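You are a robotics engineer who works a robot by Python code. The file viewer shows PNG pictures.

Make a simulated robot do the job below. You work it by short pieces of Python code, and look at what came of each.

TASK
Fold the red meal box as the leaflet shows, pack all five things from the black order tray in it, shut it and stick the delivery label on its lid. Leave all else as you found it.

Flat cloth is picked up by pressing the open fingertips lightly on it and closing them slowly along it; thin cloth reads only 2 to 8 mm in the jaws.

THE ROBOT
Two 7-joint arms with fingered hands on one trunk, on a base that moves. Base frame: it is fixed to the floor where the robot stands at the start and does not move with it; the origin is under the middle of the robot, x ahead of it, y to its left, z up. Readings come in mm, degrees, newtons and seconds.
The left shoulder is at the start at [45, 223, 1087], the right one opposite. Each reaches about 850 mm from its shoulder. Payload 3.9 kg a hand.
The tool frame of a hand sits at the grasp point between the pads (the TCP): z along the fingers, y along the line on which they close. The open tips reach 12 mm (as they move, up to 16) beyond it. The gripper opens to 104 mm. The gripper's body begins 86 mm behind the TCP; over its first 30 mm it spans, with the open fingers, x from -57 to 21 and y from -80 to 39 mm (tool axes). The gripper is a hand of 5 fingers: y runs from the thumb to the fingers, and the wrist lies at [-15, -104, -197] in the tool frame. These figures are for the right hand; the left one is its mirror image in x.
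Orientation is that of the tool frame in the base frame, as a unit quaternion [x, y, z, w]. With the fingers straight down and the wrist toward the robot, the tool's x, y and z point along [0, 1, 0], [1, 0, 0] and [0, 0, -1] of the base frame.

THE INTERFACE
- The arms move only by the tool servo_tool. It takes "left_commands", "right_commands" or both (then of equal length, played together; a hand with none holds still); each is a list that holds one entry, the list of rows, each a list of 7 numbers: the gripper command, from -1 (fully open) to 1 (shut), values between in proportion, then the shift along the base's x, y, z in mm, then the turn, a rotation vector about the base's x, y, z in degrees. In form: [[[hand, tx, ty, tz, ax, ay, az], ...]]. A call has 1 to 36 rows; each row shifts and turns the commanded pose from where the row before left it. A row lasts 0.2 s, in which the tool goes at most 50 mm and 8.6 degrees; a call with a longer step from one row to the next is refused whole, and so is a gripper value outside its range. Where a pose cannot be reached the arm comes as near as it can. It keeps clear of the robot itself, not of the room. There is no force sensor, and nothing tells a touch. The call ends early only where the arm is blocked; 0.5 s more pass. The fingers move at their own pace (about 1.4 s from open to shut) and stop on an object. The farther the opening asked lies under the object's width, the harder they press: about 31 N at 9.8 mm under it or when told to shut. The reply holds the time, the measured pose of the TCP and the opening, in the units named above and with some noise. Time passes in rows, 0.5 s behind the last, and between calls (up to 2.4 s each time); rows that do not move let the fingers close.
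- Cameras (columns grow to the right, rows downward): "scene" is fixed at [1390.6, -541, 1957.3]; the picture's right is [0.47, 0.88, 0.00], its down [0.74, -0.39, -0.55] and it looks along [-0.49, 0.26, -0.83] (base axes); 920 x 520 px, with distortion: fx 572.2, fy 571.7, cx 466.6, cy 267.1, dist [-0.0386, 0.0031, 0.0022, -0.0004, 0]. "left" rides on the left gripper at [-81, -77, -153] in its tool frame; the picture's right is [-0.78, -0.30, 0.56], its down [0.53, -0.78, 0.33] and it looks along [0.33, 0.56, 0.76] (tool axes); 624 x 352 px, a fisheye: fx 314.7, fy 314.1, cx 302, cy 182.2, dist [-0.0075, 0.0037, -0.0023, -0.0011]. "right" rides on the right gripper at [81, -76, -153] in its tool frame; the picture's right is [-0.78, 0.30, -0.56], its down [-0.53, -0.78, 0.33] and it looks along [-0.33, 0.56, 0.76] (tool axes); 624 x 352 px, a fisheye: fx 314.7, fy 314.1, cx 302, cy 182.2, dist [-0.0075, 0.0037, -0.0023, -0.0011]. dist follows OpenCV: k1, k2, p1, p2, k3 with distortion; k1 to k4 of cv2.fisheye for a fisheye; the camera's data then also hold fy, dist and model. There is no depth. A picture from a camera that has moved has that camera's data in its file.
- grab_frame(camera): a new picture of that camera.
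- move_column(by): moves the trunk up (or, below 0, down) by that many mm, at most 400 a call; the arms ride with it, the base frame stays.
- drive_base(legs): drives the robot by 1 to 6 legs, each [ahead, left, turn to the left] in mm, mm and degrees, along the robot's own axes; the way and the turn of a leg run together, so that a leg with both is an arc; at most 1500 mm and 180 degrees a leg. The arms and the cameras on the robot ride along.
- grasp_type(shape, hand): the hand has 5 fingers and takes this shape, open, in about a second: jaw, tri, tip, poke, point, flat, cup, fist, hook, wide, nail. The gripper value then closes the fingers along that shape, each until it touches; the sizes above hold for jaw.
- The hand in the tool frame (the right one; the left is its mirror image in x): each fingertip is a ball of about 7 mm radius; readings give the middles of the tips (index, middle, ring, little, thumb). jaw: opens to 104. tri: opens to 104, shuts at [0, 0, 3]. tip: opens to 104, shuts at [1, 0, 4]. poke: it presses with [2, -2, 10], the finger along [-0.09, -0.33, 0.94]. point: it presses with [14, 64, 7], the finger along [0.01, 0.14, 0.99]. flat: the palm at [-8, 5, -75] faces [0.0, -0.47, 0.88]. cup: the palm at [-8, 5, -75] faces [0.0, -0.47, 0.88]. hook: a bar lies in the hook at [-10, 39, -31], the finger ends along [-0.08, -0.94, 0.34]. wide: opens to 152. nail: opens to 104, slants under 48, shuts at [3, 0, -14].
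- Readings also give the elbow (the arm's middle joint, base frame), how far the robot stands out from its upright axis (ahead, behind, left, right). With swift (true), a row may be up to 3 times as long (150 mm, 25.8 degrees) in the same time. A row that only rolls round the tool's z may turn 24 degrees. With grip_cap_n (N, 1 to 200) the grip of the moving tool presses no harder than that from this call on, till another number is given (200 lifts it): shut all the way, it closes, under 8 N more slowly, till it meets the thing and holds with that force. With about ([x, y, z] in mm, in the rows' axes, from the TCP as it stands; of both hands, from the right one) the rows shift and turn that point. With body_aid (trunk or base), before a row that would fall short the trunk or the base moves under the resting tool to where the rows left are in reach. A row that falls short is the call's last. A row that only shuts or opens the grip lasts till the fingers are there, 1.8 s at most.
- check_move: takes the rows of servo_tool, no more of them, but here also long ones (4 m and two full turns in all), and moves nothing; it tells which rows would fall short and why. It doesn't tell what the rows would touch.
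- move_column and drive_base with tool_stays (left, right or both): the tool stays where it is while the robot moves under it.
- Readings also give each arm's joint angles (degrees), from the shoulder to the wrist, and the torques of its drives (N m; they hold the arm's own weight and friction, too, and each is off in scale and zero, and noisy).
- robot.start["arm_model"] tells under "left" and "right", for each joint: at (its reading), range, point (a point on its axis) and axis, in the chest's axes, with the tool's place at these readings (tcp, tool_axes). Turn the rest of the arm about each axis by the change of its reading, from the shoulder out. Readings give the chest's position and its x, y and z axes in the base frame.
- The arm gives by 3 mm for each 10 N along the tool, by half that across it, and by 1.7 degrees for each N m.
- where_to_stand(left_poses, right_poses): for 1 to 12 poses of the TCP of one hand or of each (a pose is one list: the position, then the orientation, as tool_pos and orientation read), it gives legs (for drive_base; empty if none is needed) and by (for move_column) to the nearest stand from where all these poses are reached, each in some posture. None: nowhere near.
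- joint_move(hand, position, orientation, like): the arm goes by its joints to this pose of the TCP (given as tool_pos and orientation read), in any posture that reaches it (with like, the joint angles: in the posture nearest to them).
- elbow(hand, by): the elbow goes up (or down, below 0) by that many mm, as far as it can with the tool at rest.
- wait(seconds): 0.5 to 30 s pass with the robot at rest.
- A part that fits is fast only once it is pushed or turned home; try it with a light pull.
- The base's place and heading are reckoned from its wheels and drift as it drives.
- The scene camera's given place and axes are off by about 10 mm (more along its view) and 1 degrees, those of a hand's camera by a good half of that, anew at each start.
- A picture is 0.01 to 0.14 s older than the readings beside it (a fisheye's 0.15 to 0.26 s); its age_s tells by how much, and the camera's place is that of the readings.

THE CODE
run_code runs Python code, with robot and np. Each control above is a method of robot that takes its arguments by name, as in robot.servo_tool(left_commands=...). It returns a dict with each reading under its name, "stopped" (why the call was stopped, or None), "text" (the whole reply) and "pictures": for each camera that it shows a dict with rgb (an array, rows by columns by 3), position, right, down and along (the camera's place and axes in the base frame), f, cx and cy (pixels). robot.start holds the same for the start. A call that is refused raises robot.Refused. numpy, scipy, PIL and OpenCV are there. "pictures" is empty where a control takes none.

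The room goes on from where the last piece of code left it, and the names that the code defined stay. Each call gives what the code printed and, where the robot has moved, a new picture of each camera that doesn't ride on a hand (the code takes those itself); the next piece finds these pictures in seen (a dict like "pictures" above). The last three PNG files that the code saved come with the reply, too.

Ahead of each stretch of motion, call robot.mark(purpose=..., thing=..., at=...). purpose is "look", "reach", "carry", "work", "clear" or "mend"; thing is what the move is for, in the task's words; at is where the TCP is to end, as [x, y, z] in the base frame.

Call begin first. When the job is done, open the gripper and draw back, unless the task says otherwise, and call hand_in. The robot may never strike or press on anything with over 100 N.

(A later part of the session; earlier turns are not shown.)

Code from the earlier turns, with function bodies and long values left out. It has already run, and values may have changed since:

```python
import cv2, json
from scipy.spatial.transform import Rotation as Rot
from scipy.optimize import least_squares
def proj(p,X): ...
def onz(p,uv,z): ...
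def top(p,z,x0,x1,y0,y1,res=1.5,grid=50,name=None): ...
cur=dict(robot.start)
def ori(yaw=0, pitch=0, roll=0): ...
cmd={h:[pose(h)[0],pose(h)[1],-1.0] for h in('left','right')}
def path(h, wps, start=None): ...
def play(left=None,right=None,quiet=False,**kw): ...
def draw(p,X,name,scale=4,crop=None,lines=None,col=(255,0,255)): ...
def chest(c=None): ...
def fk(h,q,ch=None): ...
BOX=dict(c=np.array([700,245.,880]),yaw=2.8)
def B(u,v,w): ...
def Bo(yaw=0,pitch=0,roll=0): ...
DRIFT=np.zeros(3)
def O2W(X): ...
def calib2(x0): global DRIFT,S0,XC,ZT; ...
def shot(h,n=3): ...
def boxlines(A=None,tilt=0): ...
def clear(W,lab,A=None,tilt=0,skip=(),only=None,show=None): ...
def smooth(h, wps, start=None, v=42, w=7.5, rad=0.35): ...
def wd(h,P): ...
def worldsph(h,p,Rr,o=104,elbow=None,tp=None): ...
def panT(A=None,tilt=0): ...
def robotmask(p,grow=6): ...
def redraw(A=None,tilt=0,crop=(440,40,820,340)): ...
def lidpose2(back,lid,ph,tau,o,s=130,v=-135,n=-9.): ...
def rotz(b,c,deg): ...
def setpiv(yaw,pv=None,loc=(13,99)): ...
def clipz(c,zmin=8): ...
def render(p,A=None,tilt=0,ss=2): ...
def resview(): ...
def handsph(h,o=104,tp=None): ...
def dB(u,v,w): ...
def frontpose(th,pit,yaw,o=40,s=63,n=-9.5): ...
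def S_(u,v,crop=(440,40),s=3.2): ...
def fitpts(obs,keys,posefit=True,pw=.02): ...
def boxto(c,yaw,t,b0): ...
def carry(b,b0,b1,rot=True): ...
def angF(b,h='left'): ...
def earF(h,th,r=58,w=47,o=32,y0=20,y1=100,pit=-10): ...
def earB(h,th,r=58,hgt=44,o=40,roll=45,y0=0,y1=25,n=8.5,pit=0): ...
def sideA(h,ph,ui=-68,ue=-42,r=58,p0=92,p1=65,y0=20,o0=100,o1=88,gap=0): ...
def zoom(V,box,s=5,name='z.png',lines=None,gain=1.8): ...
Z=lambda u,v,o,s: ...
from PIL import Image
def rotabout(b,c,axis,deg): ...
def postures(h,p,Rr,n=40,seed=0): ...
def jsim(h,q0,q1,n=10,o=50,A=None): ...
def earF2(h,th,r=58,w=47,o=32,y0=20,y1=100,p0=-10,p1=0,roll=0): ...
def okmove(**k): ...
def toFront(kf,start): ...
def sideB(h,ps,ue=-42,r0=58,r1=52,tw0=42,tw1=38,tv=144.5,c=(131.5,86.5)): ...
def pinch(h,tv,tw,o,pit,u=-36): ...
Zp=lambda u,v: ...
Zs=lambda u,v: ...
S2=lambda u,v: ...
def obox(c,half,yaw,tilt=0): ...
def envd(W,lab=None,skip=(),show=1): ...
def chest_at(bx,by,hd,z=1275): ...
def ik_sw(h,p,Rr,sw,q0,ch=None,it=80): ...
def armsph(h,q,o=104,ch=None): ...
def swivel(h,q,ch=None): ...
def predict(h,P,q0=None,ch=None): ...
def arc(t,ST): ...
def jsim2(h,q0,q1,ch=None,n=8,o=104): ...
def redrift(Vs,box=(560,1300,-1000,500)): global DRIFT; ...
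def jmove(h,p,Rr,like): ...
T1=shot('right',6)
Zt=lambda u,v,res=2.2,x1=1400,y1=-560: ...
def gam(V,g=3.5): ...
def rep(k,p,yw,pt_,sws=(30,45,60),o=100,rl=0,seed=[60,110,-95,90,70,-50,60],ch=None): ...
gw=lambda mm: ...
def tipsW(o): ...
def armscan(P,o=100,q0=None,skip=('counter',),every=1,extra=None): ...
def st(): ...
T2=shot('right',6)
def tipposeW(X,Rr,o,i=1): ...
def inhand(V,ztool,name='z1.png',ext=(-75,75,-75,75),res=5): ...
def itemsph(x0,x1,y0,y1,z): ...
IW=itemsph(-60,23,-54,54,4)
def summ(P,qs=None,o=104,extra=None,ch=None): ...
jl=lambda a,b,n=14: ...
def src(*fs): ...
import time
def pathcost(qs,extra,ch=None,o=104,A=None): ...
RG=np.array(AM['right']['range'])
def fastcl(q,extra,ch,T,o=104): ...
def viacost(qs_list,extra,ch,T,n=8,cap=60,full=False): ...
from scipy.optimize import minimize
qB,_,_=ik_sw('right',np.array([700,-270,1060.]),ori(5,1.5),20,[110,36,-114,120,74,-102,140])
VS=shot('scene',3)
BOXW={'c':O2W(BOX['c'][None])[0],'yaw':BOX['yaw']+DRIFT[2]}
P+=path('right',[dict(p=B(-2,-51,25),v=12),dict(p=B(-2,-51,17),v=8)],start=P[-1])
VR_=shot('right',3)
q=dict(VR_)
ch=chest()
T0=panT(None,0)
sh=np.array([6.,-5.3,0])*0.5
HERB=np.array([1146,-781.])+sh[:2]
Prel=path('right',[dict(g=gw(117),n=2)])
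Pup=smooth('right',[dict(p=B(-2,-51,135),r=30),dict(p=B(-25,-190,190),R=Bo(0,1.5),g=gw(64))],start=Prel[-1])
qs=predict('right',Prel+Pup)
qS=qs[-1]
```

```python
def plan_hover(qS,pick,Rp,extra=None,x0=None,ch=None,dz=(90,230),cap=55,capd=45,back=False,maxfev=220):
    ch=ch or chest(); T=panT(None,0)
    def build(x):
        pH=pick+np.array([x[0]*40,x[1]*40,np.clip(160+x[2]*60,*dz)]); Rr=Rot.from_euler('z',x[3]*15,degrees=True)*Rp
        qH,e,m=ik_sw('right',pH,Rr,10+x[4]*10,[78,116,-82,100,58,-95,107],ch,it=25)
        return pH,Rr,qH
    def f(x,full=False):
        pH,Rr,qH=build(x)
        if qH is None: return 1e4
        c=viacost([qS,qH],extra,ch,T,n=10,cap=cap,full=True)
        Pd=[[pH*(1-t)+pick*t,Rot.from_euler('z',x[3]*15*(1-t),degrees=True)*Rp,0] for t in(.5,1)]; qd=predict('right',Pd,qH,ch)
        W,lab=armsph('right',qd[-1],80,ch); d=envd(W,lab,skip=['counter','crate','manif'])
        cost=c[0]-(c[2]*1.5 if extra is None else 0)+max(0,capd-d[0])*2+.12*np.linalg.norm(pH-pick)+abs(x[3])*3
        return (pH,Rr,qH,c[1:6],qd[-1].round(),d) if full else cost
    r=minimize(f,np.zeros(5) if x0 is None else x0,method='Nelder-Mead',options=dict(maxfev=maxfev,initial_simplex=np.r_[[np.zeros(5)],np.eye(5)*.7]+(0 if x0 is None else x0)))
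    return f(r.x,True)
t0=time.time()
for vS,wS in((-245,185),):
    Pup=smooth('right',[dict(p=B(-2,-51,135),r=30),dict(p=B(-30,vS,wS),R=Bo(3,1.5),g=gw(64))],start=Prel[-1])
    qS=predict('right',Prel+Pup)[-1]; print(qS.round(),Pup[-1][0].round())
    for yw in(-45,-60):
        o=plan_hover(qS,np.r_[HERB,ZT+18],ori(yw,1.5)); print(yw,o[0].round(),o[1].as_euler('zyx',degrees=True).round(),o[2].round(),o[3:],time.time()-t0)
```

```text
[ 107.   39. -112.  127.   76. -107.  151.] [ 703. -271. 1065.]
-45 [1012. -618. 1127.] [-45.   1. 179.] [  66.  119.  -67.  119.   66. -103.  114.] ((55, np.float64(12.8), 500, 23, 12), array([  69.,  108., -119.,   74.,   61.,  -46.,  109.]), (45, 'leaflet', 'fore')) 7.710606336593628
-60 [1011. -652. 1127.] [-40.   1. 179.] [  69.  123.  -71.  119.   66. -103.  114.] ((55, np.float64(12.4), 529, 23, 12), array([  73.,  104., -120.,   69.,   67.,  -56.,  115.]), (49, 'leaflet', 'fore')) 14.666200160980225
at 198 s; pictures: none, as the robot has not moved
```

```python
pH,RH,qH=o[0],o[1],o[2]
robot.mark(purpose='clear',thing='waffle',at=Pup[-1][0].round().tolist())
Prel=path('right',[dict(g=gw(117),n=1)])
r=play(right=Prel); print(cur['right_fingertips'])
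Pup=path('right',[dict(p=B(-2,-51,40),v=23)])
Pup+=smooth('right',[dict(p=B(-2,-51,135),r=30),dict(p=B(-30,-245,185),R=Bo(3,1.5),g=gw(66))],start=Pup[-1])
if cur['right_opening']>111:
    r=play(right=Pup)
    VW1=shot('right',2); q=dict(VW1); q['rgb']=np.clip(VW1['rgb']*1.6,0,255); draw(q,None,'r.png',2,lines=boxlines())
    c=viacost([np.array(cur['right_joint angles']),qH],None,chest(),panT(None,0),n=14,full=True); print(c[:6])
    if not r['stopped'] and c[1]>40:
        robot.mark(purpose='reach',thing='HERB sauce cup',at=np.r_[HERB,ZT+18].round().tolist())
        jmove('right',pH,RH,qH)
        T5=shot('right',3); draw(T5,None,'r2.png',2)
```

```text
left [ 385.2 -187.5 1063.9] err [-0.3 -0.2  0.1] ang [ 0.1 -0.2  0. ] open 70.2 jaw q [96.9, 55.0, -100.5, 123.6, -76.8, 48.6, 158.5]
right [727.2 -75.8 896.1] err [-0.5  1.  -1.1] ang [-0.2 -0.1  0.4] open 117.3 wide q [84.6, 13.5, -117.7, 66.7, 64.7, -85.0, 131.2]
t 199.2 base [366.8, -544.3, 70.0] trunk [-388.0, 4.0] chest [356.1, -569.1, 1273.7]
[[5.6, 65.4, -0.2], [-10.6, 66.0, 0.6], [-26.6, 65.6, -3.9], [-43.8, 63.2, -24.1], [0.1, -65.9, -2.1]]
left [ 385.8 -187.2 1063.7] err [ 0.3  0.1 -0.1] ang [ 0.2  0.1 -0. ] open 70.2 jaw q [97.0, 54.9, -100.4, 123.4, -76.4, 48.8, 158.3]
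right [ 701.4 -271.5 1062.3] err [-1.4 -0.3 -2.9] ang [0.1 0.  0.1] open 68.4 wide q [110.7, 37.6, -116.1, 127.3, 77.3, -104.0, 152.2]
t 201.5 base [366.8, -544.3, 70.0] trunk [-388.0, 4.0] chest [358.3, -570.2, 1272.5]
(np.float64(80.17917927520236), 52, np.float64(13.7), 533, 25, 12)
left [ 387.1 -191.1 1064.1] err [ 1.6 -3.8  0.3] ang [ 0.3  0.1 -0.1] open 70.2 jaw q [96.9, 55.0, -100.4, 123.4, -76.5, 48.8, 158.4]
right [1011.6 -651.3 1126.4] err [ 0.7  0.5 -0.6] ang [0.1 0.1 0.1] open 66.5 wide q [67.5, 123.5, -69.3, 119.5, 67.0, -102.8, 114.6]
t 205.6 base [366.8, -544.3, 70.0] trunk [-388.0, 4.0] chest [357.9, -571.7, 1272.0]
elbow [794.1, -850.3, 1341.6] swivel 9.0
at 206 s; pictures: scene, r.png, r2.png
```

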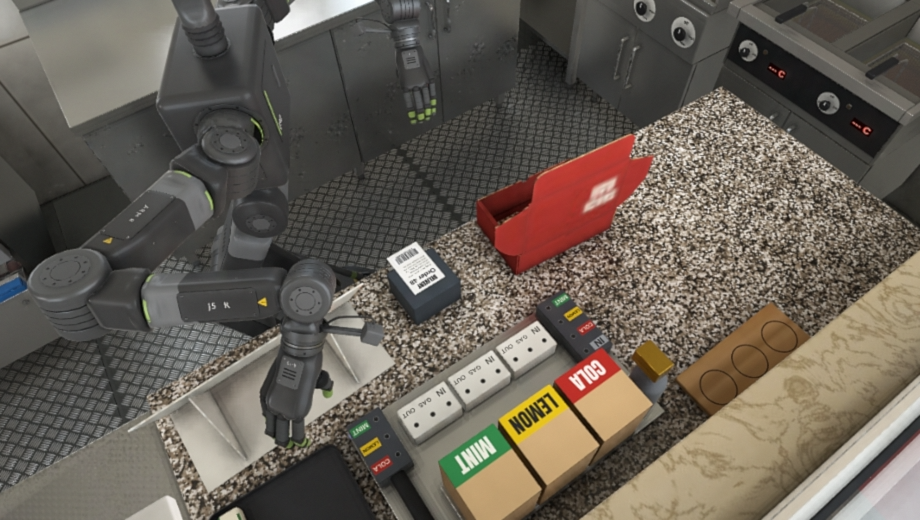

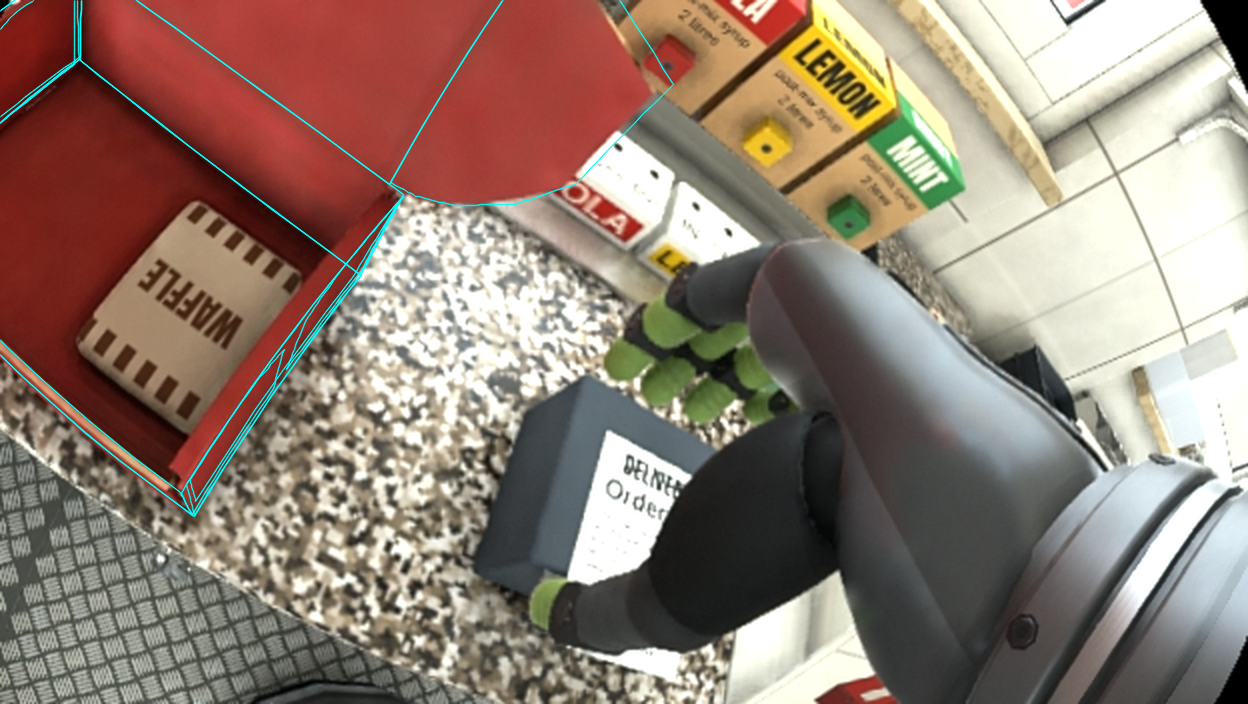

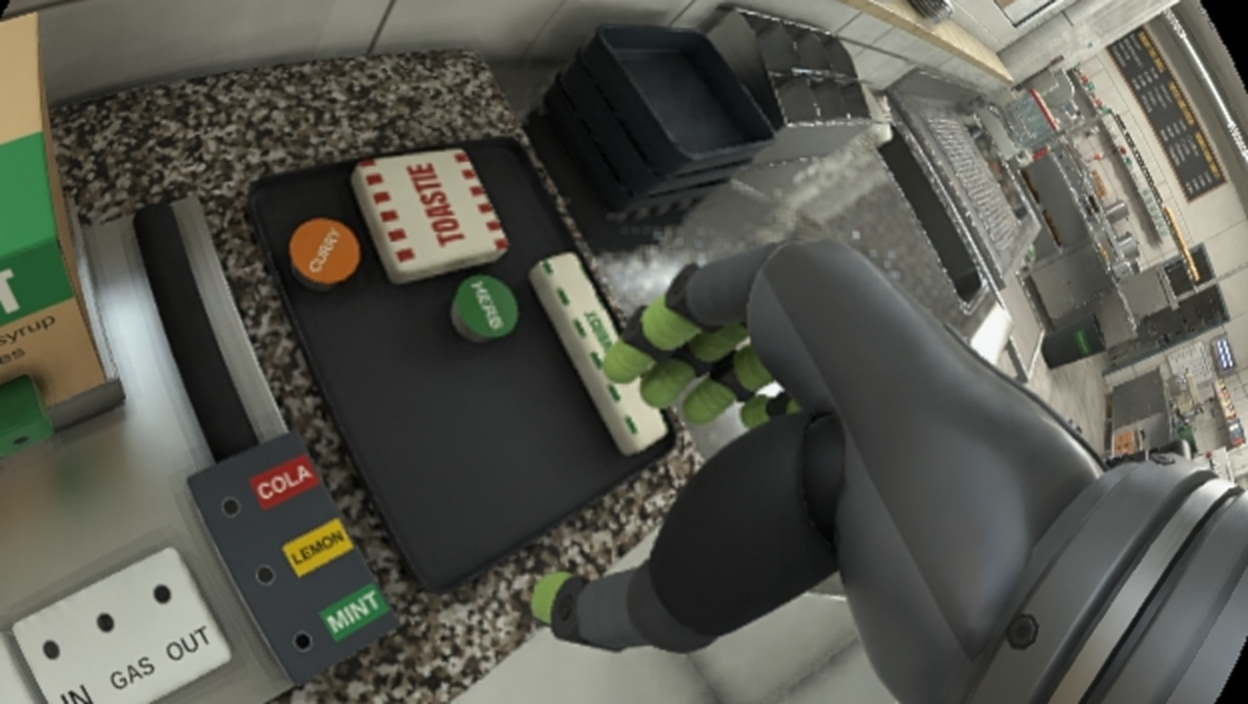

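```python
VS2=shot('scene',4)
a=VS['rgb'][120:290,460:670]; b=VS2['rgb'][120:290,460:670]
im=np.concatenate([a,b,np.clip(np.abs(a-b)*4,0,255)],0).astype(np.uint8)
Image.fromarray(im).resize((210*3,510*3),Image.LANCZOS).save('z.png')
zoom(T5,(120,60,340,240),5.5,'z1.png',gain=1.5)
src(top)
```

```text
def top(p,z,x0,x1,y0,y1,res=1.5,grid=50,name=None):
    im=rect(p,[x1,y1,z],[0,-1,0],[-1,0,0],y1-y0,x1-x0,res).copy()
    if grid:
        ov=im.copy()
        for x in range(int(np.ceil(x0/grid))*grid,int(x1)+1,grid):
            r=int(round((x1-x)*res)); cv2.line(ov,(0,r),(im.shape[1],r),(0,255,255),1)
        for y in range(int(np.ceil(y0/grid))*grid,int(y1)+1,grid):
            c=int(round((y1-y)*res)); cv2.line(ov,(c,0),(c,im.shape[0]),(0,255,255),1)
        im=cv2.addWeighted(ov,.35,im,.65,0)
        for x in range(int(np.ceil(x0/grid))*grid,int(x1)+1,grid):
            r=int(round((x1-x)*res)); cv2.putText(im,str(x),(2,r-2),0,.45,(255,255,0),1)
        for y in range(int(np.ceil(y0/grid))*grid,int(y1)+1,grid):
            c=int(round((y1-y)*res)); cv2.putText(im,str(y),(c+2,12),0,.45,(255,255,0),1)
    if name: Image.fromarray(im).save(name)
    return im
at 206 s; pictures: z.png, z1.png
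```

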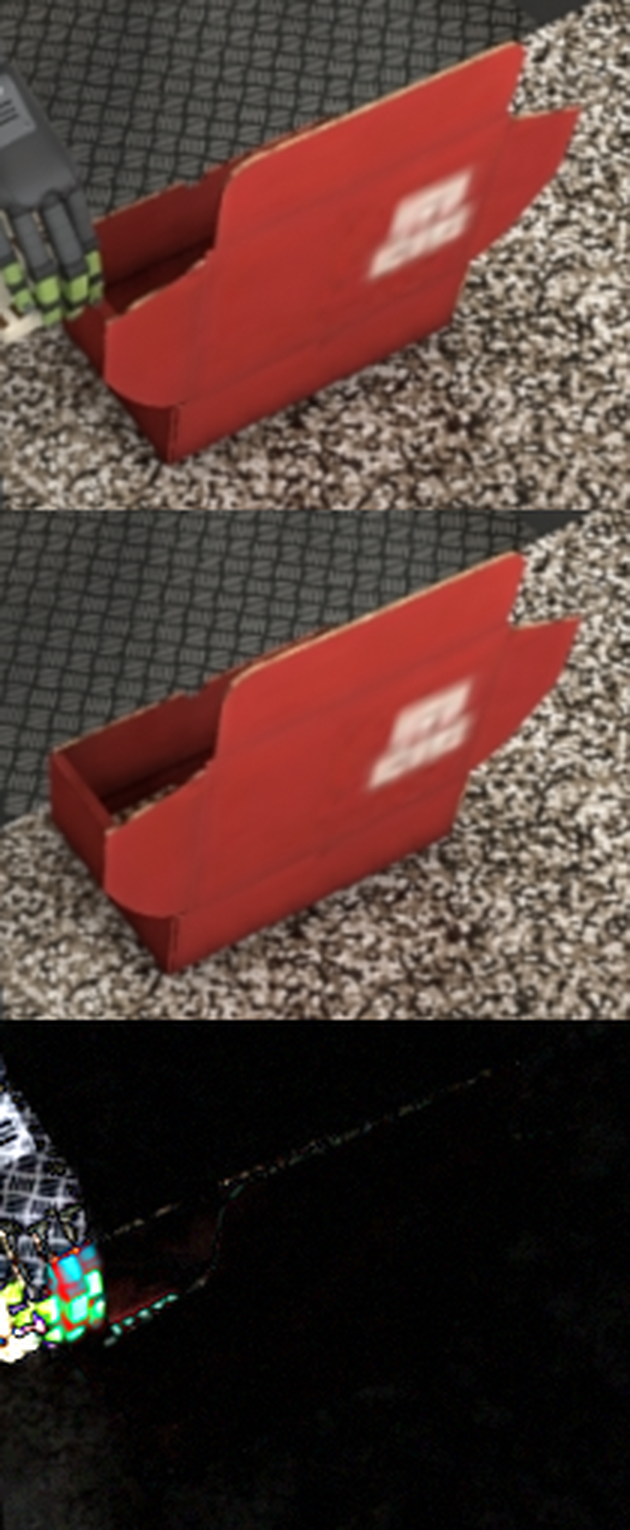

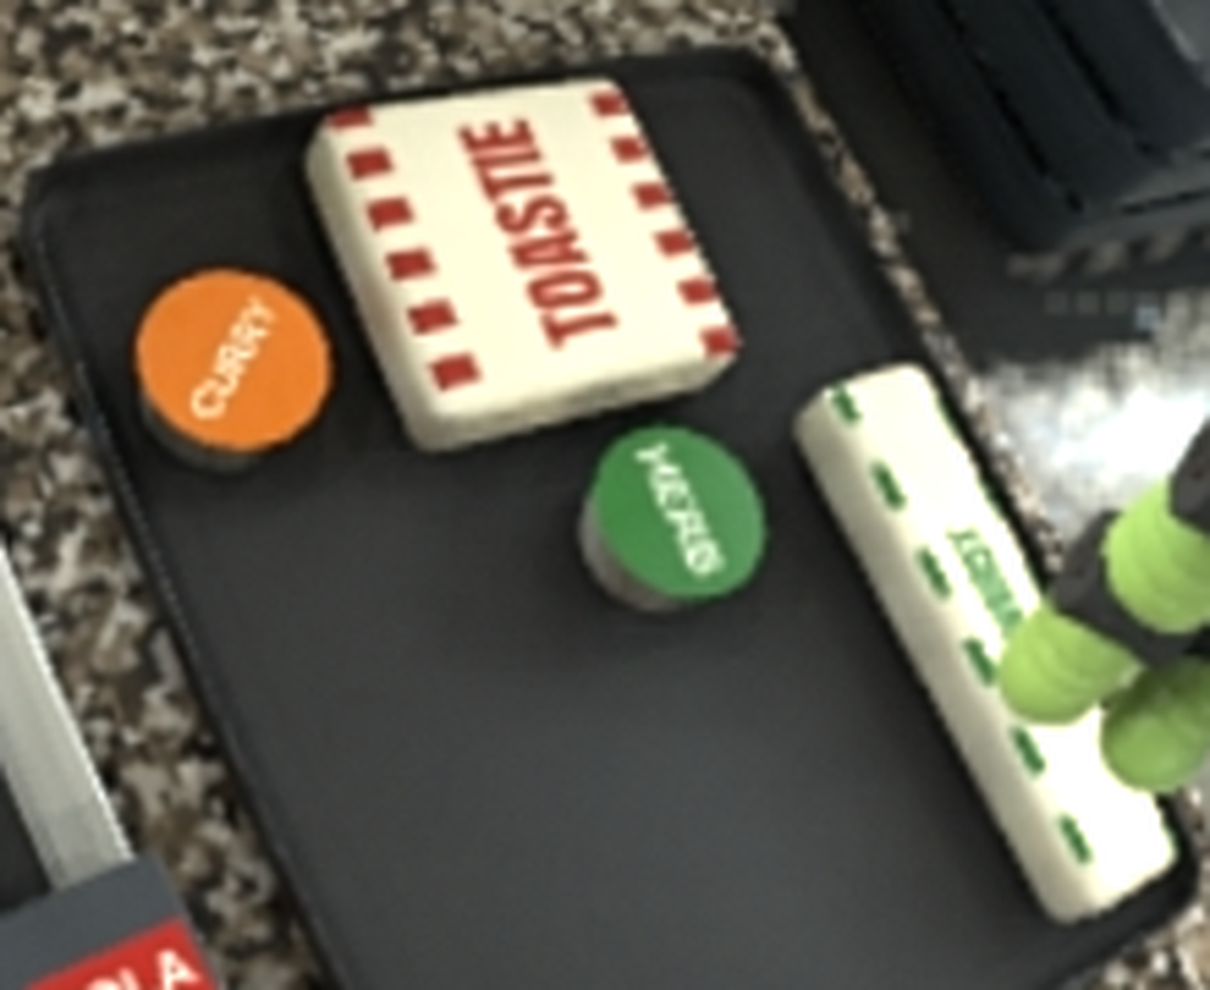

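```python
T5b=shot('right',3); print(np.abs(T5b['rgb']-T5['rgb']).mean(), T5b['raw'].get('age_s'))
q=dict(T5b); q['rgb']=np.clip(T5b['rgb']*1.5,0,255)
top(q,ZT+29,1000,1320,-910,-620,res=3.6,grid=20,name='z.png')
def circ(V,col,z,near):
    im=V['rgb']; R_,G_,B_=im[...,0],im[...,1],im[...,2]
    m=(G_>R_*1.35)&(G_>B_*1.2)&(G_>35) if col=='g' else (R_>G_*1.5)&(R_>B_*2.5)&(R_>70)
    big=cv2.resize(im.astype(np.float32),None,fx=4,fy=4,interpolation=cv2.INTER_CUBIC); R_,G_,B_=big[...,0],big[...,1],big[...,2]
    m=((G_>R_*1.3)&(G_>B_*1.2)&(G_>30) if col=='g' else (R_>G_*1.4)&(R_>B_*2.2)&(R_>60)).astype(np.uint8)
    cs,_=cv2.findContours(m,cv2.RETR_EXTERNAL,cv2.CHAIN_APPROX_NONE); u0=(proj(V,near)[0]+.5)*4
    cs=[c for c in cs if cv2.contourArea(c)>1500]; c=min(cs,key=lambda c:np.linalg.norm(c[:,0].mean(0)-u0)); c=cv2.convexHull(c)[:,0].astype(float)
    X=onz(V,(c+.5)/4-.5,z)[:,:2]
    r=least_squares(lambda x:np.linalg.norm(X-x[:2],axis=1)-x[2],[*X.mean(0),25],loss='soft_l1',f_scale=.5); return r.x.round(1),np.abs(r.fun).mean().round(2)
for V in(T5,T5b,T1,T2): 
    try: print(circ(V,'g',ZT+29,[1146,-781,ZT+29]),circ(V,'o',ZT+29,[1212,-676,ZT+29]))
    except Exception as e: print(e)
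```

```text
0.583363684926185 0.178
(array([1144.3, -778.1,   26.5]), np.float64(0.36)) (array([1210.9, -672.1,   25.9]), np.float64(0.23))
(array([1144.3, -778. ,   26.5]), np.float64(0.38)) (array([1210.9, -672.2,   25.9]), np.float64(0.22))
(array([1145.1, -781.1,   25.9]), np.float64(0.26)) (array([1212.1, -675.8,   25.6]), np.float64(0.12))
(array([1145.9, -780.2,   25.3]), np.float64(0.14)) (array([1211.7, -676.3,   24.8]), np.float64(0.05))
at 206 s; pictures: z.png
```

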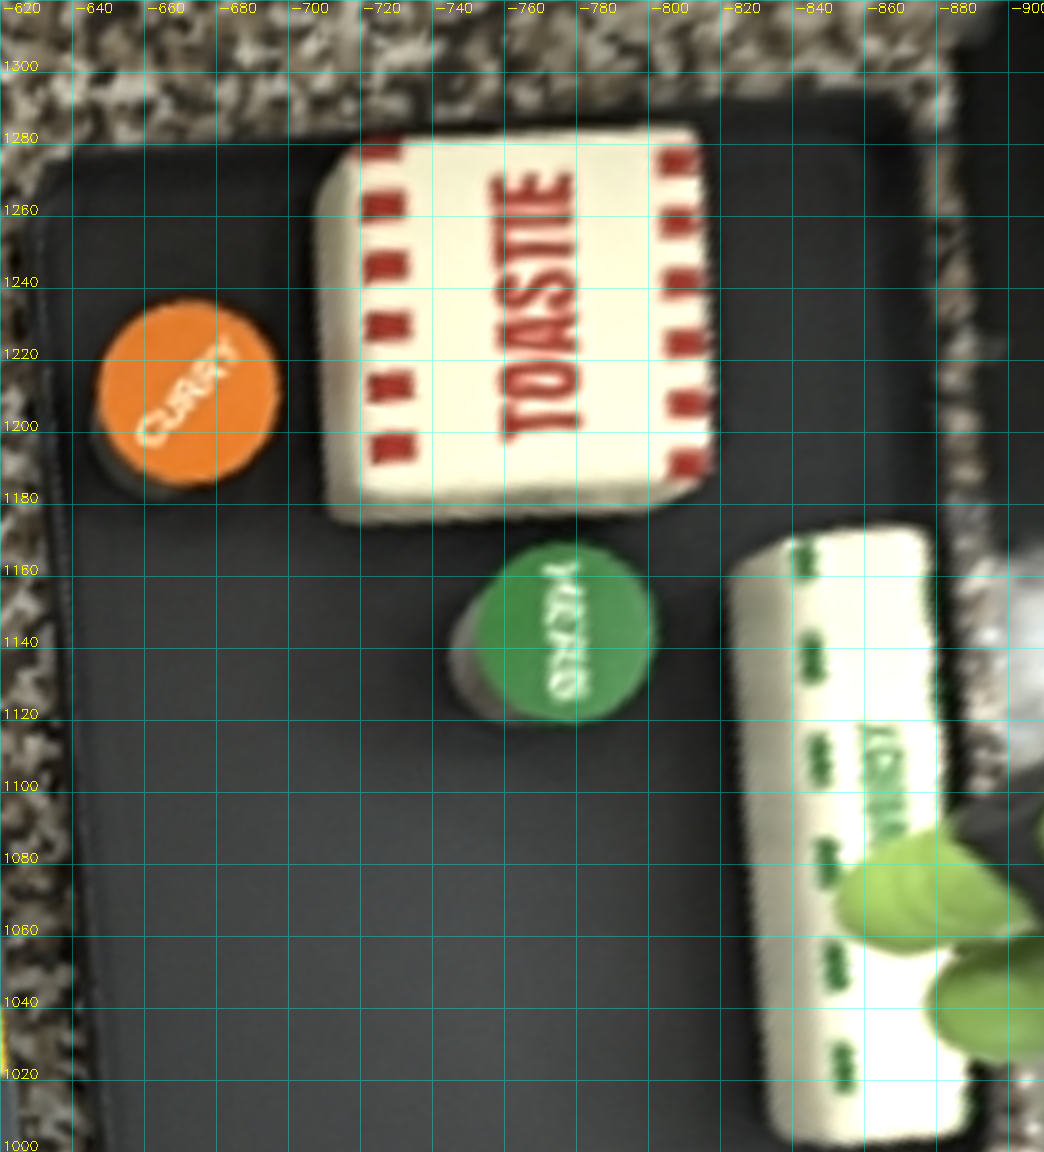

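```python
def obox(c,yaw,hx,hy,z0,z1): return (np.array([c[0],c[1],(z0+z1)/2]),Rot.from_euler('z',yaw,degrees=True).as_matrix(),np.array([hx,hy,(z1-z0)/2]))
IT={'toast':obox((1234,-766),1.5,50.5,50.5,ZT,ZT+32),'brat':obox((1089,-860),4.5,84,19.5,ZT,ZT+36)}
def itd(W,lab,IT_=None,cups=()):
    res=[]
    for k,(c,M,hf) in (IT_ or IT).items():
        q=np.abs((W[:,:3]-c)@M)-hf; d=np.linalg.norm(np.maximum(q,0),axis=1)+np.minimum(q.max(1),0)-W[:,3]; i=d.argmin(); res.append((round(float(d[i]),1),k,str(lab[i])))
    for k,c in cups:
        dr=np.linalg.norm(W[:,:2]-c[:2],axis=1)-25; dz=W[:,2]-c[2]; d=np.hypot(np.maximum(dr,0),np.maximum(dz,0))+np.minimum(np.maximum(dr,dz),0)-W[:,3]; i=d.argmin(); res.append((round(float(d[i]),1),k,str(lab[i])))
    return res
HERB=np.array([1144.3,-778.]); CURRY=np.array([1210.9,-672.2])
for yw in(-40,-60,-70,-80,-88):
    Rr=ori(yw,1.5); p=np.r_[HERB,ZT+19]+Rr.apply([2.5,0,0])
    W,lab=worldsph('right',p,Rr,64); print(yw,itd(W,lab,cups=[('herb',np.r_[HERB,ZT+29])]))
RP=ori(-80,1.5); pP=np.r_[HERB,ZT+19]+RP.apply([2.5,0,0])
P=smooth('right',[dict(p=pP+[-10,10,130],R=ori(-76,1.5)),dict(p=pP+[0,0,52],R=RP)])
qs=armscan(P+path('right',[dict(p=pP)],start=P[-1]),66); print(okmove(right=P))
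```

```text
-40 [(-6.8, 'toast', 'f0'), (-4.7, 'brat', 'tip3'), (8.0, 'herb', 'tip0')]
-60 [(2.5, 'toast', 'f0'), (-1.2, 'brat', 'f2'), (8.0, 'herb', 'tip0')]
-70 [(8.7, 'toast', 'f0'), (-0.0, 'brat', 'f2'), (8.0, 'herb', 'tip0')]
-80 [(15.9, 'toast', 'f0'), (2.6, 'brat', 'f2'), (8.0, 'herb', 'tip0')]
-88 [(22.2, 'toast', 'f0'), (3.8, 'brat', 'f1'), (8.0, 'herb', 'tip0')]
0 [1036, -675, 1107] [67, 123, -74, 113, 65, -99, 116] sw 12.0 d 381 (127, 'leaflet', 'palm') (403.1, 'wrist', 'dustR')
1 [1061, -697, 1088] [67, 121, -78, 106, 65, -96, 116] sw 14.0 d 412 (122, 'leaflet', 'fore') (419.6, 'wrist', 'dustR')
2 [1085, -720, 1068] [67, 119, -82, 98, 65, -93, 117] sw 17.0 d 445 (114, 'leaflet', 'fore') (439.9, 'wrist', 'dustR')
3 [1110, -743, 1049] [67, 116, -85, 88, 65, -90, 117] sw 19.0 d 481 (108, 'leaflet', 'fore') (445.2, 'upper', 'dustR')
4 [1132, -763, 1024] [67, 112, -90, 78, 67, -87, 117] sw 22.0 d 514 (100, 'leaflet', 'fore') (445.2, 'upper', 'dustR')
5 [1142, -773, 988] [67, 108, -96, 72, 70, -82, 119] sw 27.0 d 534 (87, 'leaflet', 'fore') (445.2, 'upper', 'dustR')
6 [1147, -778, 950] [67, 103, -104, 66, 74, -76, 121] sw 34.0 d 551 (75, 'leaflet', 'fore') (445.2, 'upper', 'dustR')
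7 [1147, -778, 924] [67, 100, -109, 63, 76, -72, 122] sw 40.0 d 557 (68, 'leaflet', 'fore') (443.9, 'upper', 'dustR')
8 [1147, -778, 898] [65, 97, -114, 60, 80, -67, 124] sw 46.0 d 565 (61, 'leaflet', 'fore') (441.2, 'upper', 'dustR')
(True, 'every row is in reach')
at 206 s; pictures: scene
```

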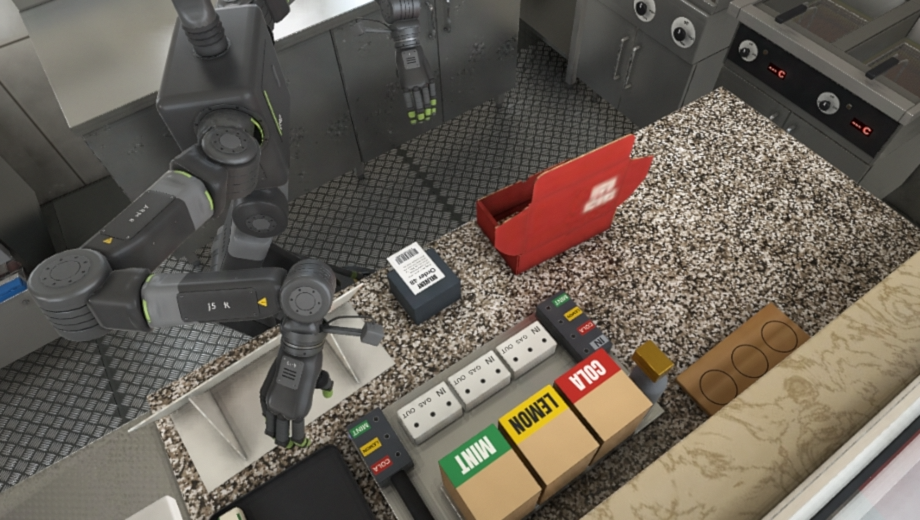

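```python
RP=ori(-82,1.5); pP=np.r_[HERB,ZT+19]+RP.apply([2.5,-1,0])
P=smooth('right',[dict(p=pP+[-10,10,130],R=ori(-77,1.5)),dict(p=pP+[0,0,56],R=RP,g=gw(63))])
P+=path('right',[dict(p=pP+[0,0,44])],start=P[-1])
robot.mark(purpose='reach',thing='HERB sauce cup',at=pP.round().tolist())
play(right=P)
T6=shot('right',3); draw(T6,None,'r.png',2)
print(circ(T6,'g',ZT+29,[1146,-781,ZT+29]),circ(T6,'o',ZT+29,[1212,-676,ZT+29]),cur['right_fingertips'])
q=dict(T6); q['rgb']=np.clip(T6['rgb']*1.5,0,255); top(q,ZT+31,1000,1320,-910,-620,res=3.6,grid=20,name='z.png');
```

```text
left [ 387.1 -190.9 1064. ] err [ 1.6 -3.6  0.2] ang [ 0.3  0.1 -0.1] open 70.2 jaw q [96.9, 55.1, -100.4, 123.4, -76.4, 48.8, 158.2]
right [1146.6 -776.3  941.3] err [-0.   0.4 -0.6] ang [ 0.1 -0.1  0.3] open 62.6 wide q [59.6, 101.6, -100.6, 64.6, 77.6, -73.9, 123.2]
t 208.2 base [366.8, -544.3, 70.0] trunk [-388.0, 4.0] chest [358.5, -572.7, 1272.2]
(array([1146.9, -781.3,   25. ]), np.float64(0.1)) (array([1212.9, -678. ,   24.6]), np.float64(0.03)) [[6.0, 37.9, 4.0], [-11.0, 39.2, 3.5], [-26.6, 39.5, 0.2], [-41.9, 40.8, -12.2], [-0.3, -39.4, 2.5]]
at 208 s; pictures: scene, r.png, z.png
```

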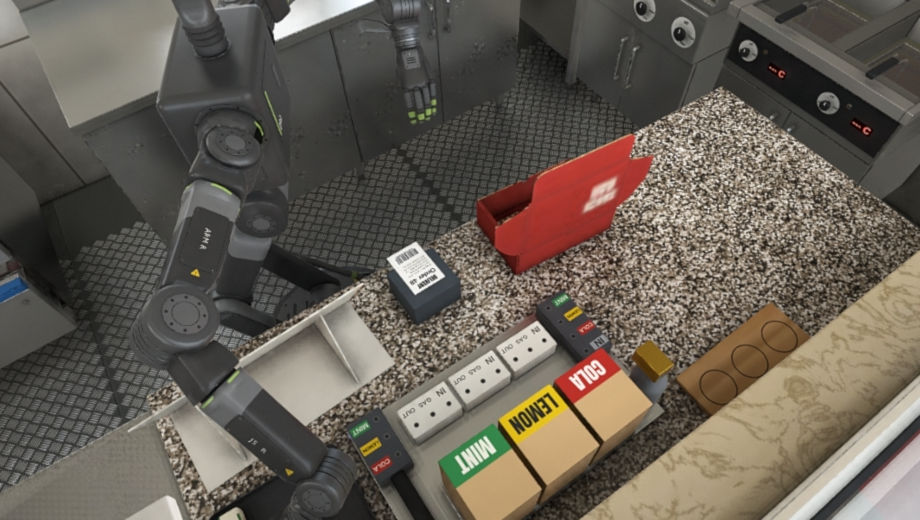

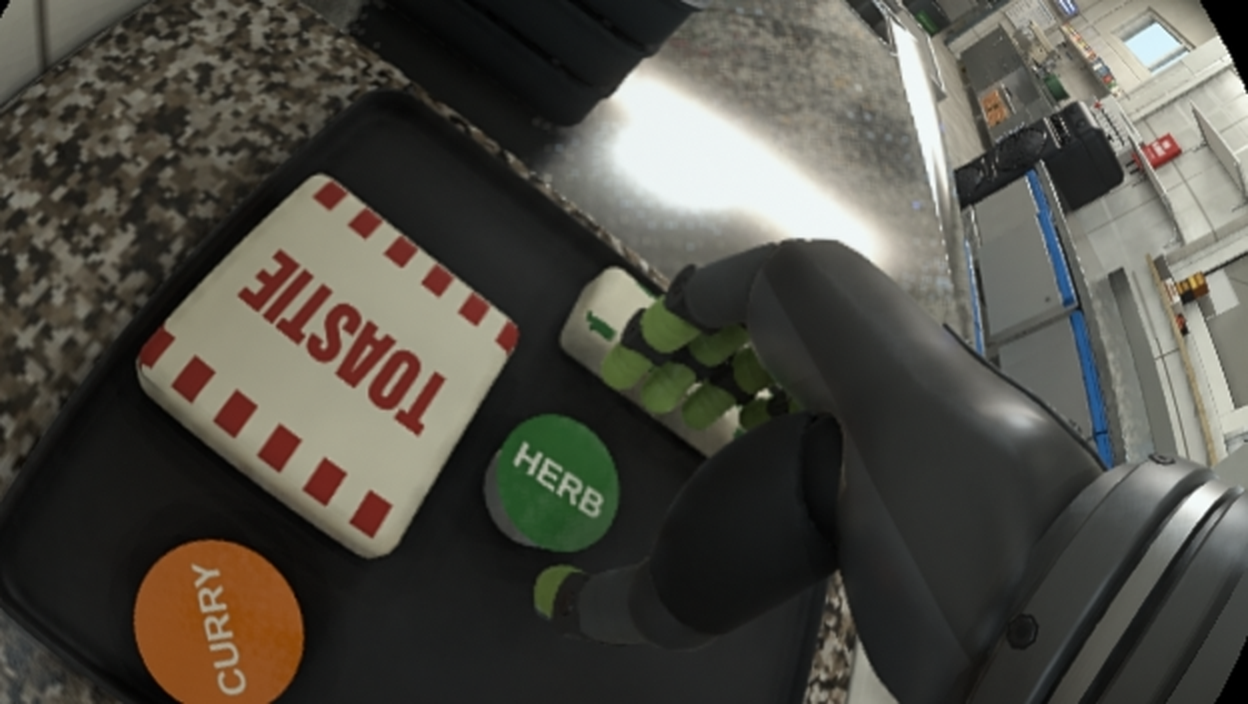

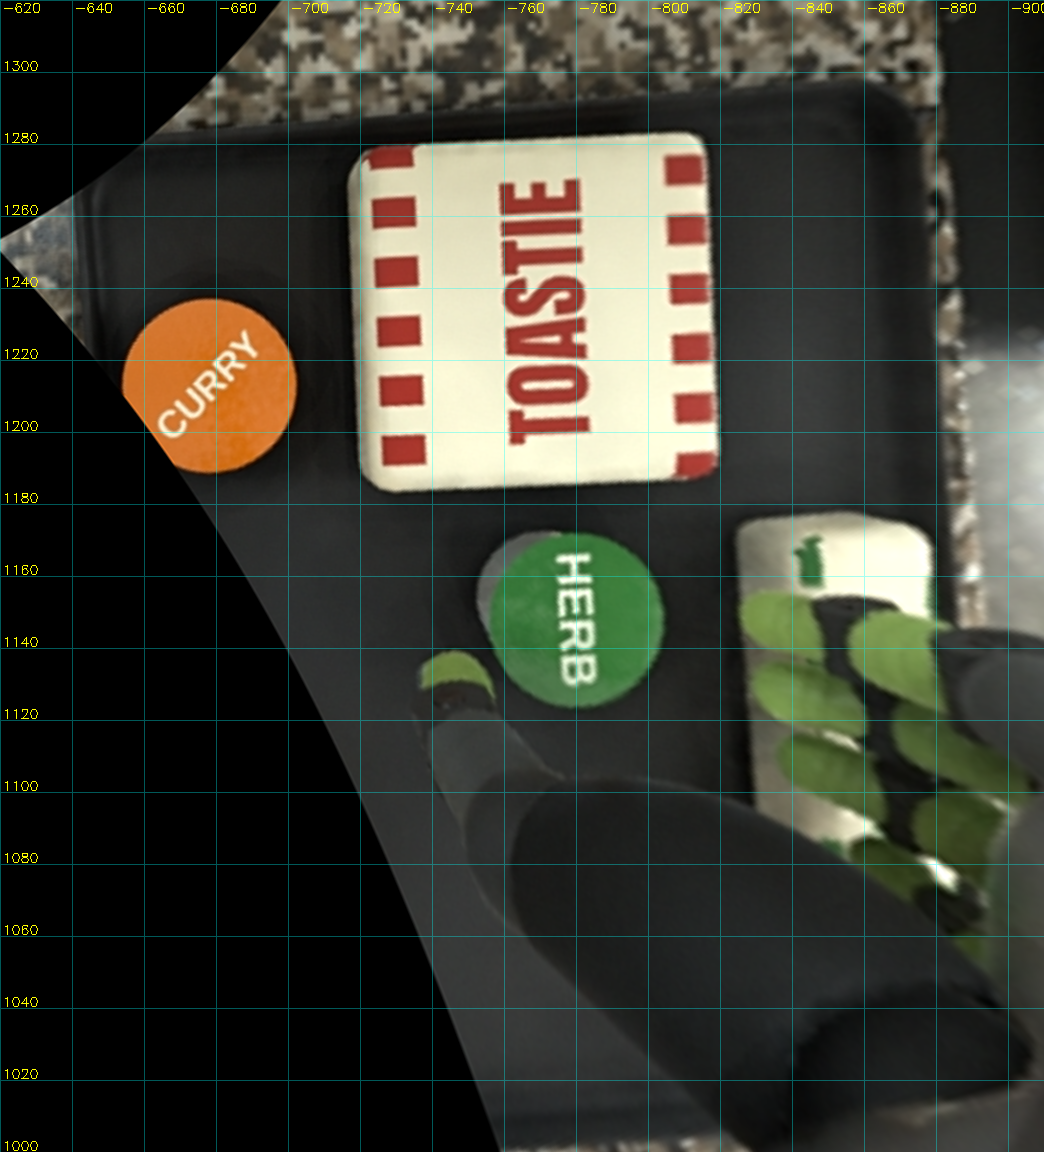

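```python
HERB=np.array([1146.6,-780.6]); pP=np.r_[HERB,ZT+19.5]+RP.apply([2.5,-.7,0])
robot.mark(purpose='reach',thing='HERB sauce cup',at=pP.round().tolist())
P=path('right',[dict(p=pP+[0,0,22]),dict(p=pP+[0,0,7]),dict(p=pP)])
P+=path('right',[dict(g=1.)],start=P[-1])
play(right=P,grip_cap_n=9); print(cur['right_fingertips'])
T7=shot('right',3); q=dict(T7); q['rgb']=np.clip(T7['rgb']*1.5,0,255); draw(q,None,'r.png',2)
```

```text
left [ 387.2 -190.8 1064. ] err [ 1.7 -3.5  0.2] ang [ 0.3  0.1 -0.1] open 70.2 jaw q [96.9, 55.1, -100.4, 123.4, -76.4, 48.8, 158.2]
right [1149.6 -779.6  898.5] err [ 0.6 -0.   0.1] ang [ 0.1 -0.1  0.3] open 39.3 wide q [56.8, 96.1, -107.5, 59.0, 83.3, -66.3, 124.1]
t 210.7 base [366.8, -544.3, 70.0] trunk [-388.0, 4.0] chest [358.7, -572.6, 1272.2]
[[6.2, 25.8, 4.4], [-10.0, 28.3, 4.6], [-27.1, 20.8, 0.2], [-41.5, 22.6, -11.7], [0.6, -27.1, 3.3]]
at 211 s; pictures: scene, r.png
```

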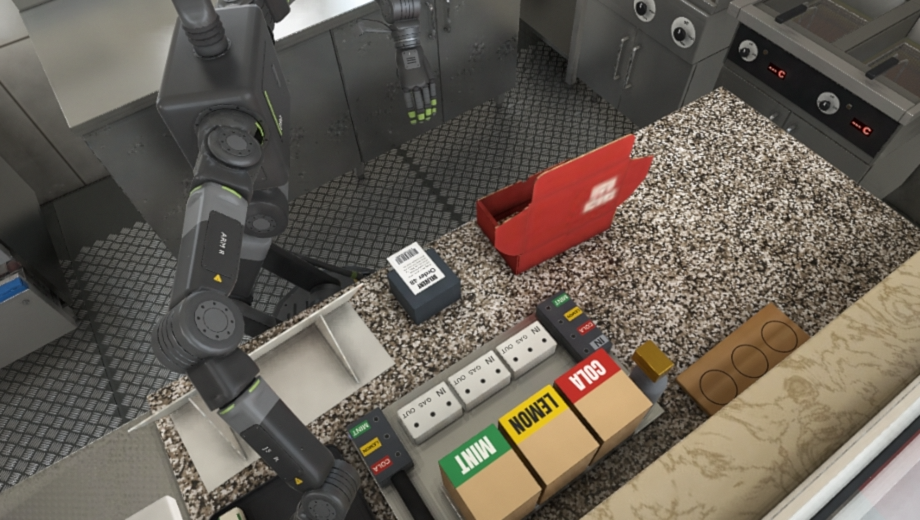

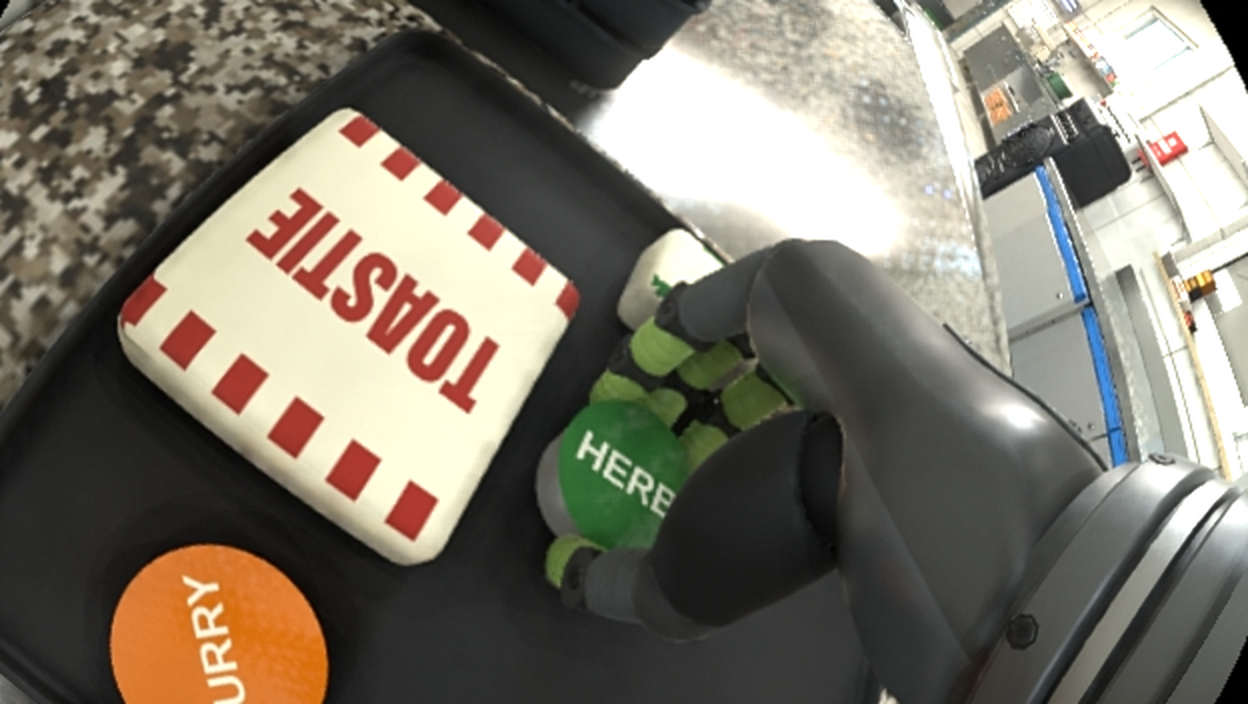

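```python
IC=np.array([[-6+14*np.cos(a),14*np.sin(a),5,12] for a in np.arange(0,6.28,.785)])
for yw in(-20,0,20,45,70):
    row=[]
    for u,v in((-30,-70),(-25,-66),(-20,-62)):
        Rr=Bo(yw,1.5); p=B(u,v,41)-Rr.apply([-6,0,0]); W,lab=worldsph('right',p,Rr,58); row.append(clear(W,lab,only=['lid','dustR','front','sideR','back']))
    print(yw,row)
Pup=path('right',[dict(p=pP+[0,0,10]),dict(p=pP+[0,0,35])])
Pup+=smooth('right',[dict(p=pP+[-12,10,125],R=ori(-76,1.5)),dict(p=np.array([1015,-650,1140.]),R=ori(-45,1.5))],start=Pup[-1])
qs=predict('right',Pup); print(qs[-1].round(),pathcost(qs,IC)[:2])
for pb in([703,-271,1065],[703,-271,1090],[700,-290,1100]):
  for sw in(12,20):
    qb,e,m=ik_sw('right',np.array(pb,float),Bo(5,1.5),sw,qB); print(pb,sw,qb.round(),[viacost([qs[-1]+np.array([d,0,-d*.8,0,0,0,0]),qb],IC,chest(),panT(None,0),n=12,full=True)[1:6] for d in(0,-6)])
```

```text
-20 [(0.8, 'thumb', 'front'), (5.0, 'thumb', 'front'), (9.5, 'thumb', 'front')]
0 [(-3.4, 'thumb', 'front'), (0.1, 'thumb', 'front'), (4.2, 'thumb', 'front')]
20 [(-3.0, 'thumb', 'front'), (0.5, 'thumb', 'front'), (4.6, 'thumb', 'front')]
45 [(4.2, 'thumb', 'front'), (8.7, 'thumb', 'front'), (13.3, 'thumb', 'front')]
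70 [(2.2, 'thumb', 'sideR'), (6.0, 'thumb', 'sideR'), (9.9, 'thumb', 'sideR')]
[ 62. 126. -65. 119.  69. -98. 111.] ((68, 'leaflet', 'fore', 0), 1)
[703, -271, 1065] 12 [ 102.   41. -106.  127.   72. -111.  147.] [(51, np.float64(13.4), 534, 29, 4), (50, np.float64(13.9), 539, 34, 4)]
[703, -271, 1065] 20 [ 110.   38. -115.  127.   76. -104.  150.] [(48, np.float64(16.4), 536, 32, 11), (47, np.float64(16.9), 542, 37, 11)]
[703, -271, 1090] 12 [ 105.   41. -104.  127.   76. -113.  146.] [(53, np.float64(14.4), 533, 42, 2), (52, np.float64(14.9), 538, 46, 2)]
[703, -271, 1090] 20 [ 114.   39. -114.  127.   80. -105.  148.] [(52, np.float64(17.4), 536, 46, 10), (50, np.float64(17.9), 542, 50, 10)]
[700, -290, 1100] 12 [ 107.   42. -104.  131.   79. -114.  148.] [(47, np.float64(15.0), 521, 46, 1), (45, np.float64(15.4), 526, 50, 1)]
[700, -290, 1100] 20 [ 116.   40. -113.  131.   82. -106.  150.] [(47, np.float64(18.0), 525, 50, 9), (46, np.float64(18.4), 531, 54, 9)]
at 211 s; pictures: none, as the robot has not moved
```

```python
qb,e,m=ik_sw('right',np.array([703,-271,1065.]),Bo(5,1.5),18,qB)
def tryplace(u,v,w,yw,off,o,extra,pt=1.5,pre=None):
    Rr=Bo(yw,pt); p=B(u,v,w)-Rr.apply(off)
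    P=smooth('right',[dict(p=p+[-8,-15,150-w+10],R=Rr),dict(p=p)],start=[np.array([703,-271,1065.]),Bo(5,1.5),1]); qs=predict('right',P,qb)
    mg=min(np.minimum(q-RG[:,0],RG[:,1]-q).min() for q in qs); x,M,_,_=fk('right',qs[-1]); W,lab=armsph('right',qs[-1],o)
    print((u,v,yw),'q',qs[-1].round().astype(int).tolist(),'mg',round(mg),'err',np.linalg.norm(x-p).round(1),'d',wd('right',P[-1:]),clear(W,lab,only=['lid','dustR','front','sideR','sideL','back'],show=2))
for yw in(-40,-20,30,45,60): tryplace(-26,-66,41,yw,[-6,0,0],58,IC)
print('toastie')
for yw in(92,0): tryplace(-10,48,22,yw,[-15,0,0],110,None)
print('curry')
for yw in(-30,0,45,70,90): tryplace(-28,55,48,yw,[-6,0,0],58,IC)
print('brat')
for u in(15,22,28): tryplace(u,-5,54,0,[-15,0,0],48,None)
```

```text
(-26, -66, -40) q [82, 2, -114, 41, 84, -102, 149] mg 5 err 0.0 d [604] [(1.2, 'f3', 'sideR'), (6.4, 'f2', 'sideR')]
(-26, -66, -20) q [85, 7, -116, 58, 76, -96, 143] mg 9 err 0.0 d [570] [(4.2, 'thumb', 'front'), (7.3, 'f3', 'sideR')]
(-26, -66, 30) q [90, 22, -119, 87, 53, -75, 119] mg 13 err 0.0 d [484] [(1.8, 'thumb', 'front'), (18.8, 'tip4', 'front')]
(-26, -66, 45) q [91, 27, -120, 92, 47, -67, 109] mg 13 err 0.0 d [466] [(7.8, 'thumb', 'front'), (21.1, 'thumb', 'sideR')]
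(-26, -66, 60) q [91, 31, -120, 95, 43, -57, 98] mg 13 err 0.0 d [456] [(11.1, 'thumb', 'sideR'), (17.0, 'thumb', 'front')]
toastie
(-10, 48, 92) q [83, 21, -114, 57, 81, -28, 26] mg 13 err 0.0 d [573] [(13.4, 'f1', 'sideL'), (13.5, 'f2', 'sideL')]
(-10, 48, 0) q [78, -8, -117, 20, 70, -77, 108] mg 0 err 24.5 d [658] [(0.1, 'thumb', 'front'), (5.6, 'tip4', 'front')]
curry
(-28, 55, -30) q [78, -17, -116, 3, 80, -93, 121] mg 0 err 54.8 d [703] [(10.5, 'thumb', 'front'), (16.1, 'tip4', 'front')]
(-28, 55, 0) q [76, -18, -115, 2, 71, -78, 98] mg 0 err 15.3 d [648] [(2.0, 'thumb', 'front'), (15.0, 'tip4', 'front')]
(-28, 55, 45) q [85, 9, -115, 54, 59, -58, 88] mg 13 err 0.0 d [579] [(10.0, 'thumb', 'front'), (21.5, 'f0', 'sideL')]
(-28, 55, 70) q [86, 17, -114, 61, 61, -42, 65] mg 13 err 0.0 d [564] [(14.6, 'f0', 'sideL'), (19.1, 'f1', 'sideL')]
(-28, 55, 90) q [85, 20, -113, 59, 79, -31, 31] mg 13 err 0.0 d [568] [(14.4, 'f1', 'sideL'), (16.2, 'f0', 'sideL')]
brat
(15, -5, 0) q [85, 4, -116, 43, 69, -83, 116] mg 11 err 0.0 d [601] [(13.3, 'f1', 'lid'), (15.1, 'f0', 'lid')]
(22, -5, 0) q [85, 5, -116, 43, 69, -82, 115] mg 11 err 0.0 d [601] [(6.3, 'f1', 'lid'), (8.1, 'f0', 'lid')]
(28, -5, 0) q [85, 5, -116, 42, 69, -82, 114] mg 11 err 0.0 d [602] [(0.3, 'f1', 'lid'), (2.1, 'f0', 'lid')]
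at 211 s; pictures: none, as the robot has not moved
```

```python
RC=Bo(55,1.5); pC=B(-31,-63,40)-RC.apply([-6,0,0])
robot.mark(purpose='carry',thing='HERB sauce cup',at=pC.round().tolist())
r=play(right=Pup,grip_cap_n=9); print(cur['right_fingertips'])
T8=shot('right',1); draw(T8,None,'r2.png',1.5)
qa=np.array(cur['right_joint angles']); best=None
for pb,yb in(([703,-271,1065],10),([703,-271,1065],20),([706,-255,1055],15),([700,-290,1075],15)):
    for sw in(10,16,22):
        qb,e,m=ik_sw('right',np.array(pb,float),Bo(yb,1.5),sw,qB); c=viacost([qa,qb],IC,chest(),panT(None,0),n=12,full=True)
        if best is None or c[0]<best[0][0]: best=(c,pb,yb,qb)
print(best[0][:6],best[1:])
if not r['stopped'] and best[0][1]>40 and best[0][4]<46 and cur['right_opening']>33:
    jmove('right',np.array(best[1],float),Bo(best[2],1.5),best[3]); print(cur['right_fingertips'])
    V=shot('right',2); q=dict(V); q['rgb']=np.clip(V['rgb']*1.6,0,255); draw(q,None,'r.png',2,lines=boxlines())
```

```text
left [ 387.4 -191.2 1064.2] err [ 1.9 -3.9  0.4] ang [ 0.3  0.1 -0.1] open 70.2 jaw q [97.0, 54.9, -100.3, 123.4, -76.4, 48.8, 158.4]
right [1015.2 -648.9 1140.3] err [0.2 1.1 0.3] ang [ 0.1  0.2 -0.2] open 36.7 wide q [62.4, 126.0, -65.1, 119.5, 68.9, -98.2, 110.7]
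t 213.2 base [366.8, -544.3, 70.0] trunk [-388.0, 4.0] chest [358.0, -572.8, 1271.8]
[[5.5, 24.8, 4.7], [-11.4, 25.3, 4.7], [-28.1, 20.3, -0.2], [-43.0, 21.7, -11.5], [0.8, -27.8, 3.1]]
(np.float64(105.16193210340958), 46, np.float64(13.3), 535, 28, 11) ([703, -271, 1065], 20, array([ 107.9,   43.9, -112.7,  132.6,   66.1, -102. ,  135.8]))
left [ 385.7 -187.4 1064.9] err [ 0.2 -0.1  1.1] ang [ 0.2  0.1 -0. ] open 70.2 jaw q [96.6, 54.9, -100.6, 123.4, -76.8, 48.5, 158.3]
right [ 703.4 -271.  1064.6] err [ 0.4  0.  -0.4] ang [ 0.4  0.1 -0.2] open 36.4 wide q [104.4, 45.3, -109.3, 133.5, 64.4, -104.4, 135.6]
t 217.4 base [366.8, -544.3, 70.0] trunk [-388.0, 4.0] chest [357.8, -571.4, 1274.9]
elbow [867.3, -461.5, 1329.4] swivel 13.0
[[5.5, 24.8, 4.7], [-11.4, 25.3, 4.7], [-28.1, 20.3, -0.2], [-43.0, 21.7, -11.5], [0.4, -27.7, 1.6]]
at 217 s; pictures: scene, r2.png, r.png
```

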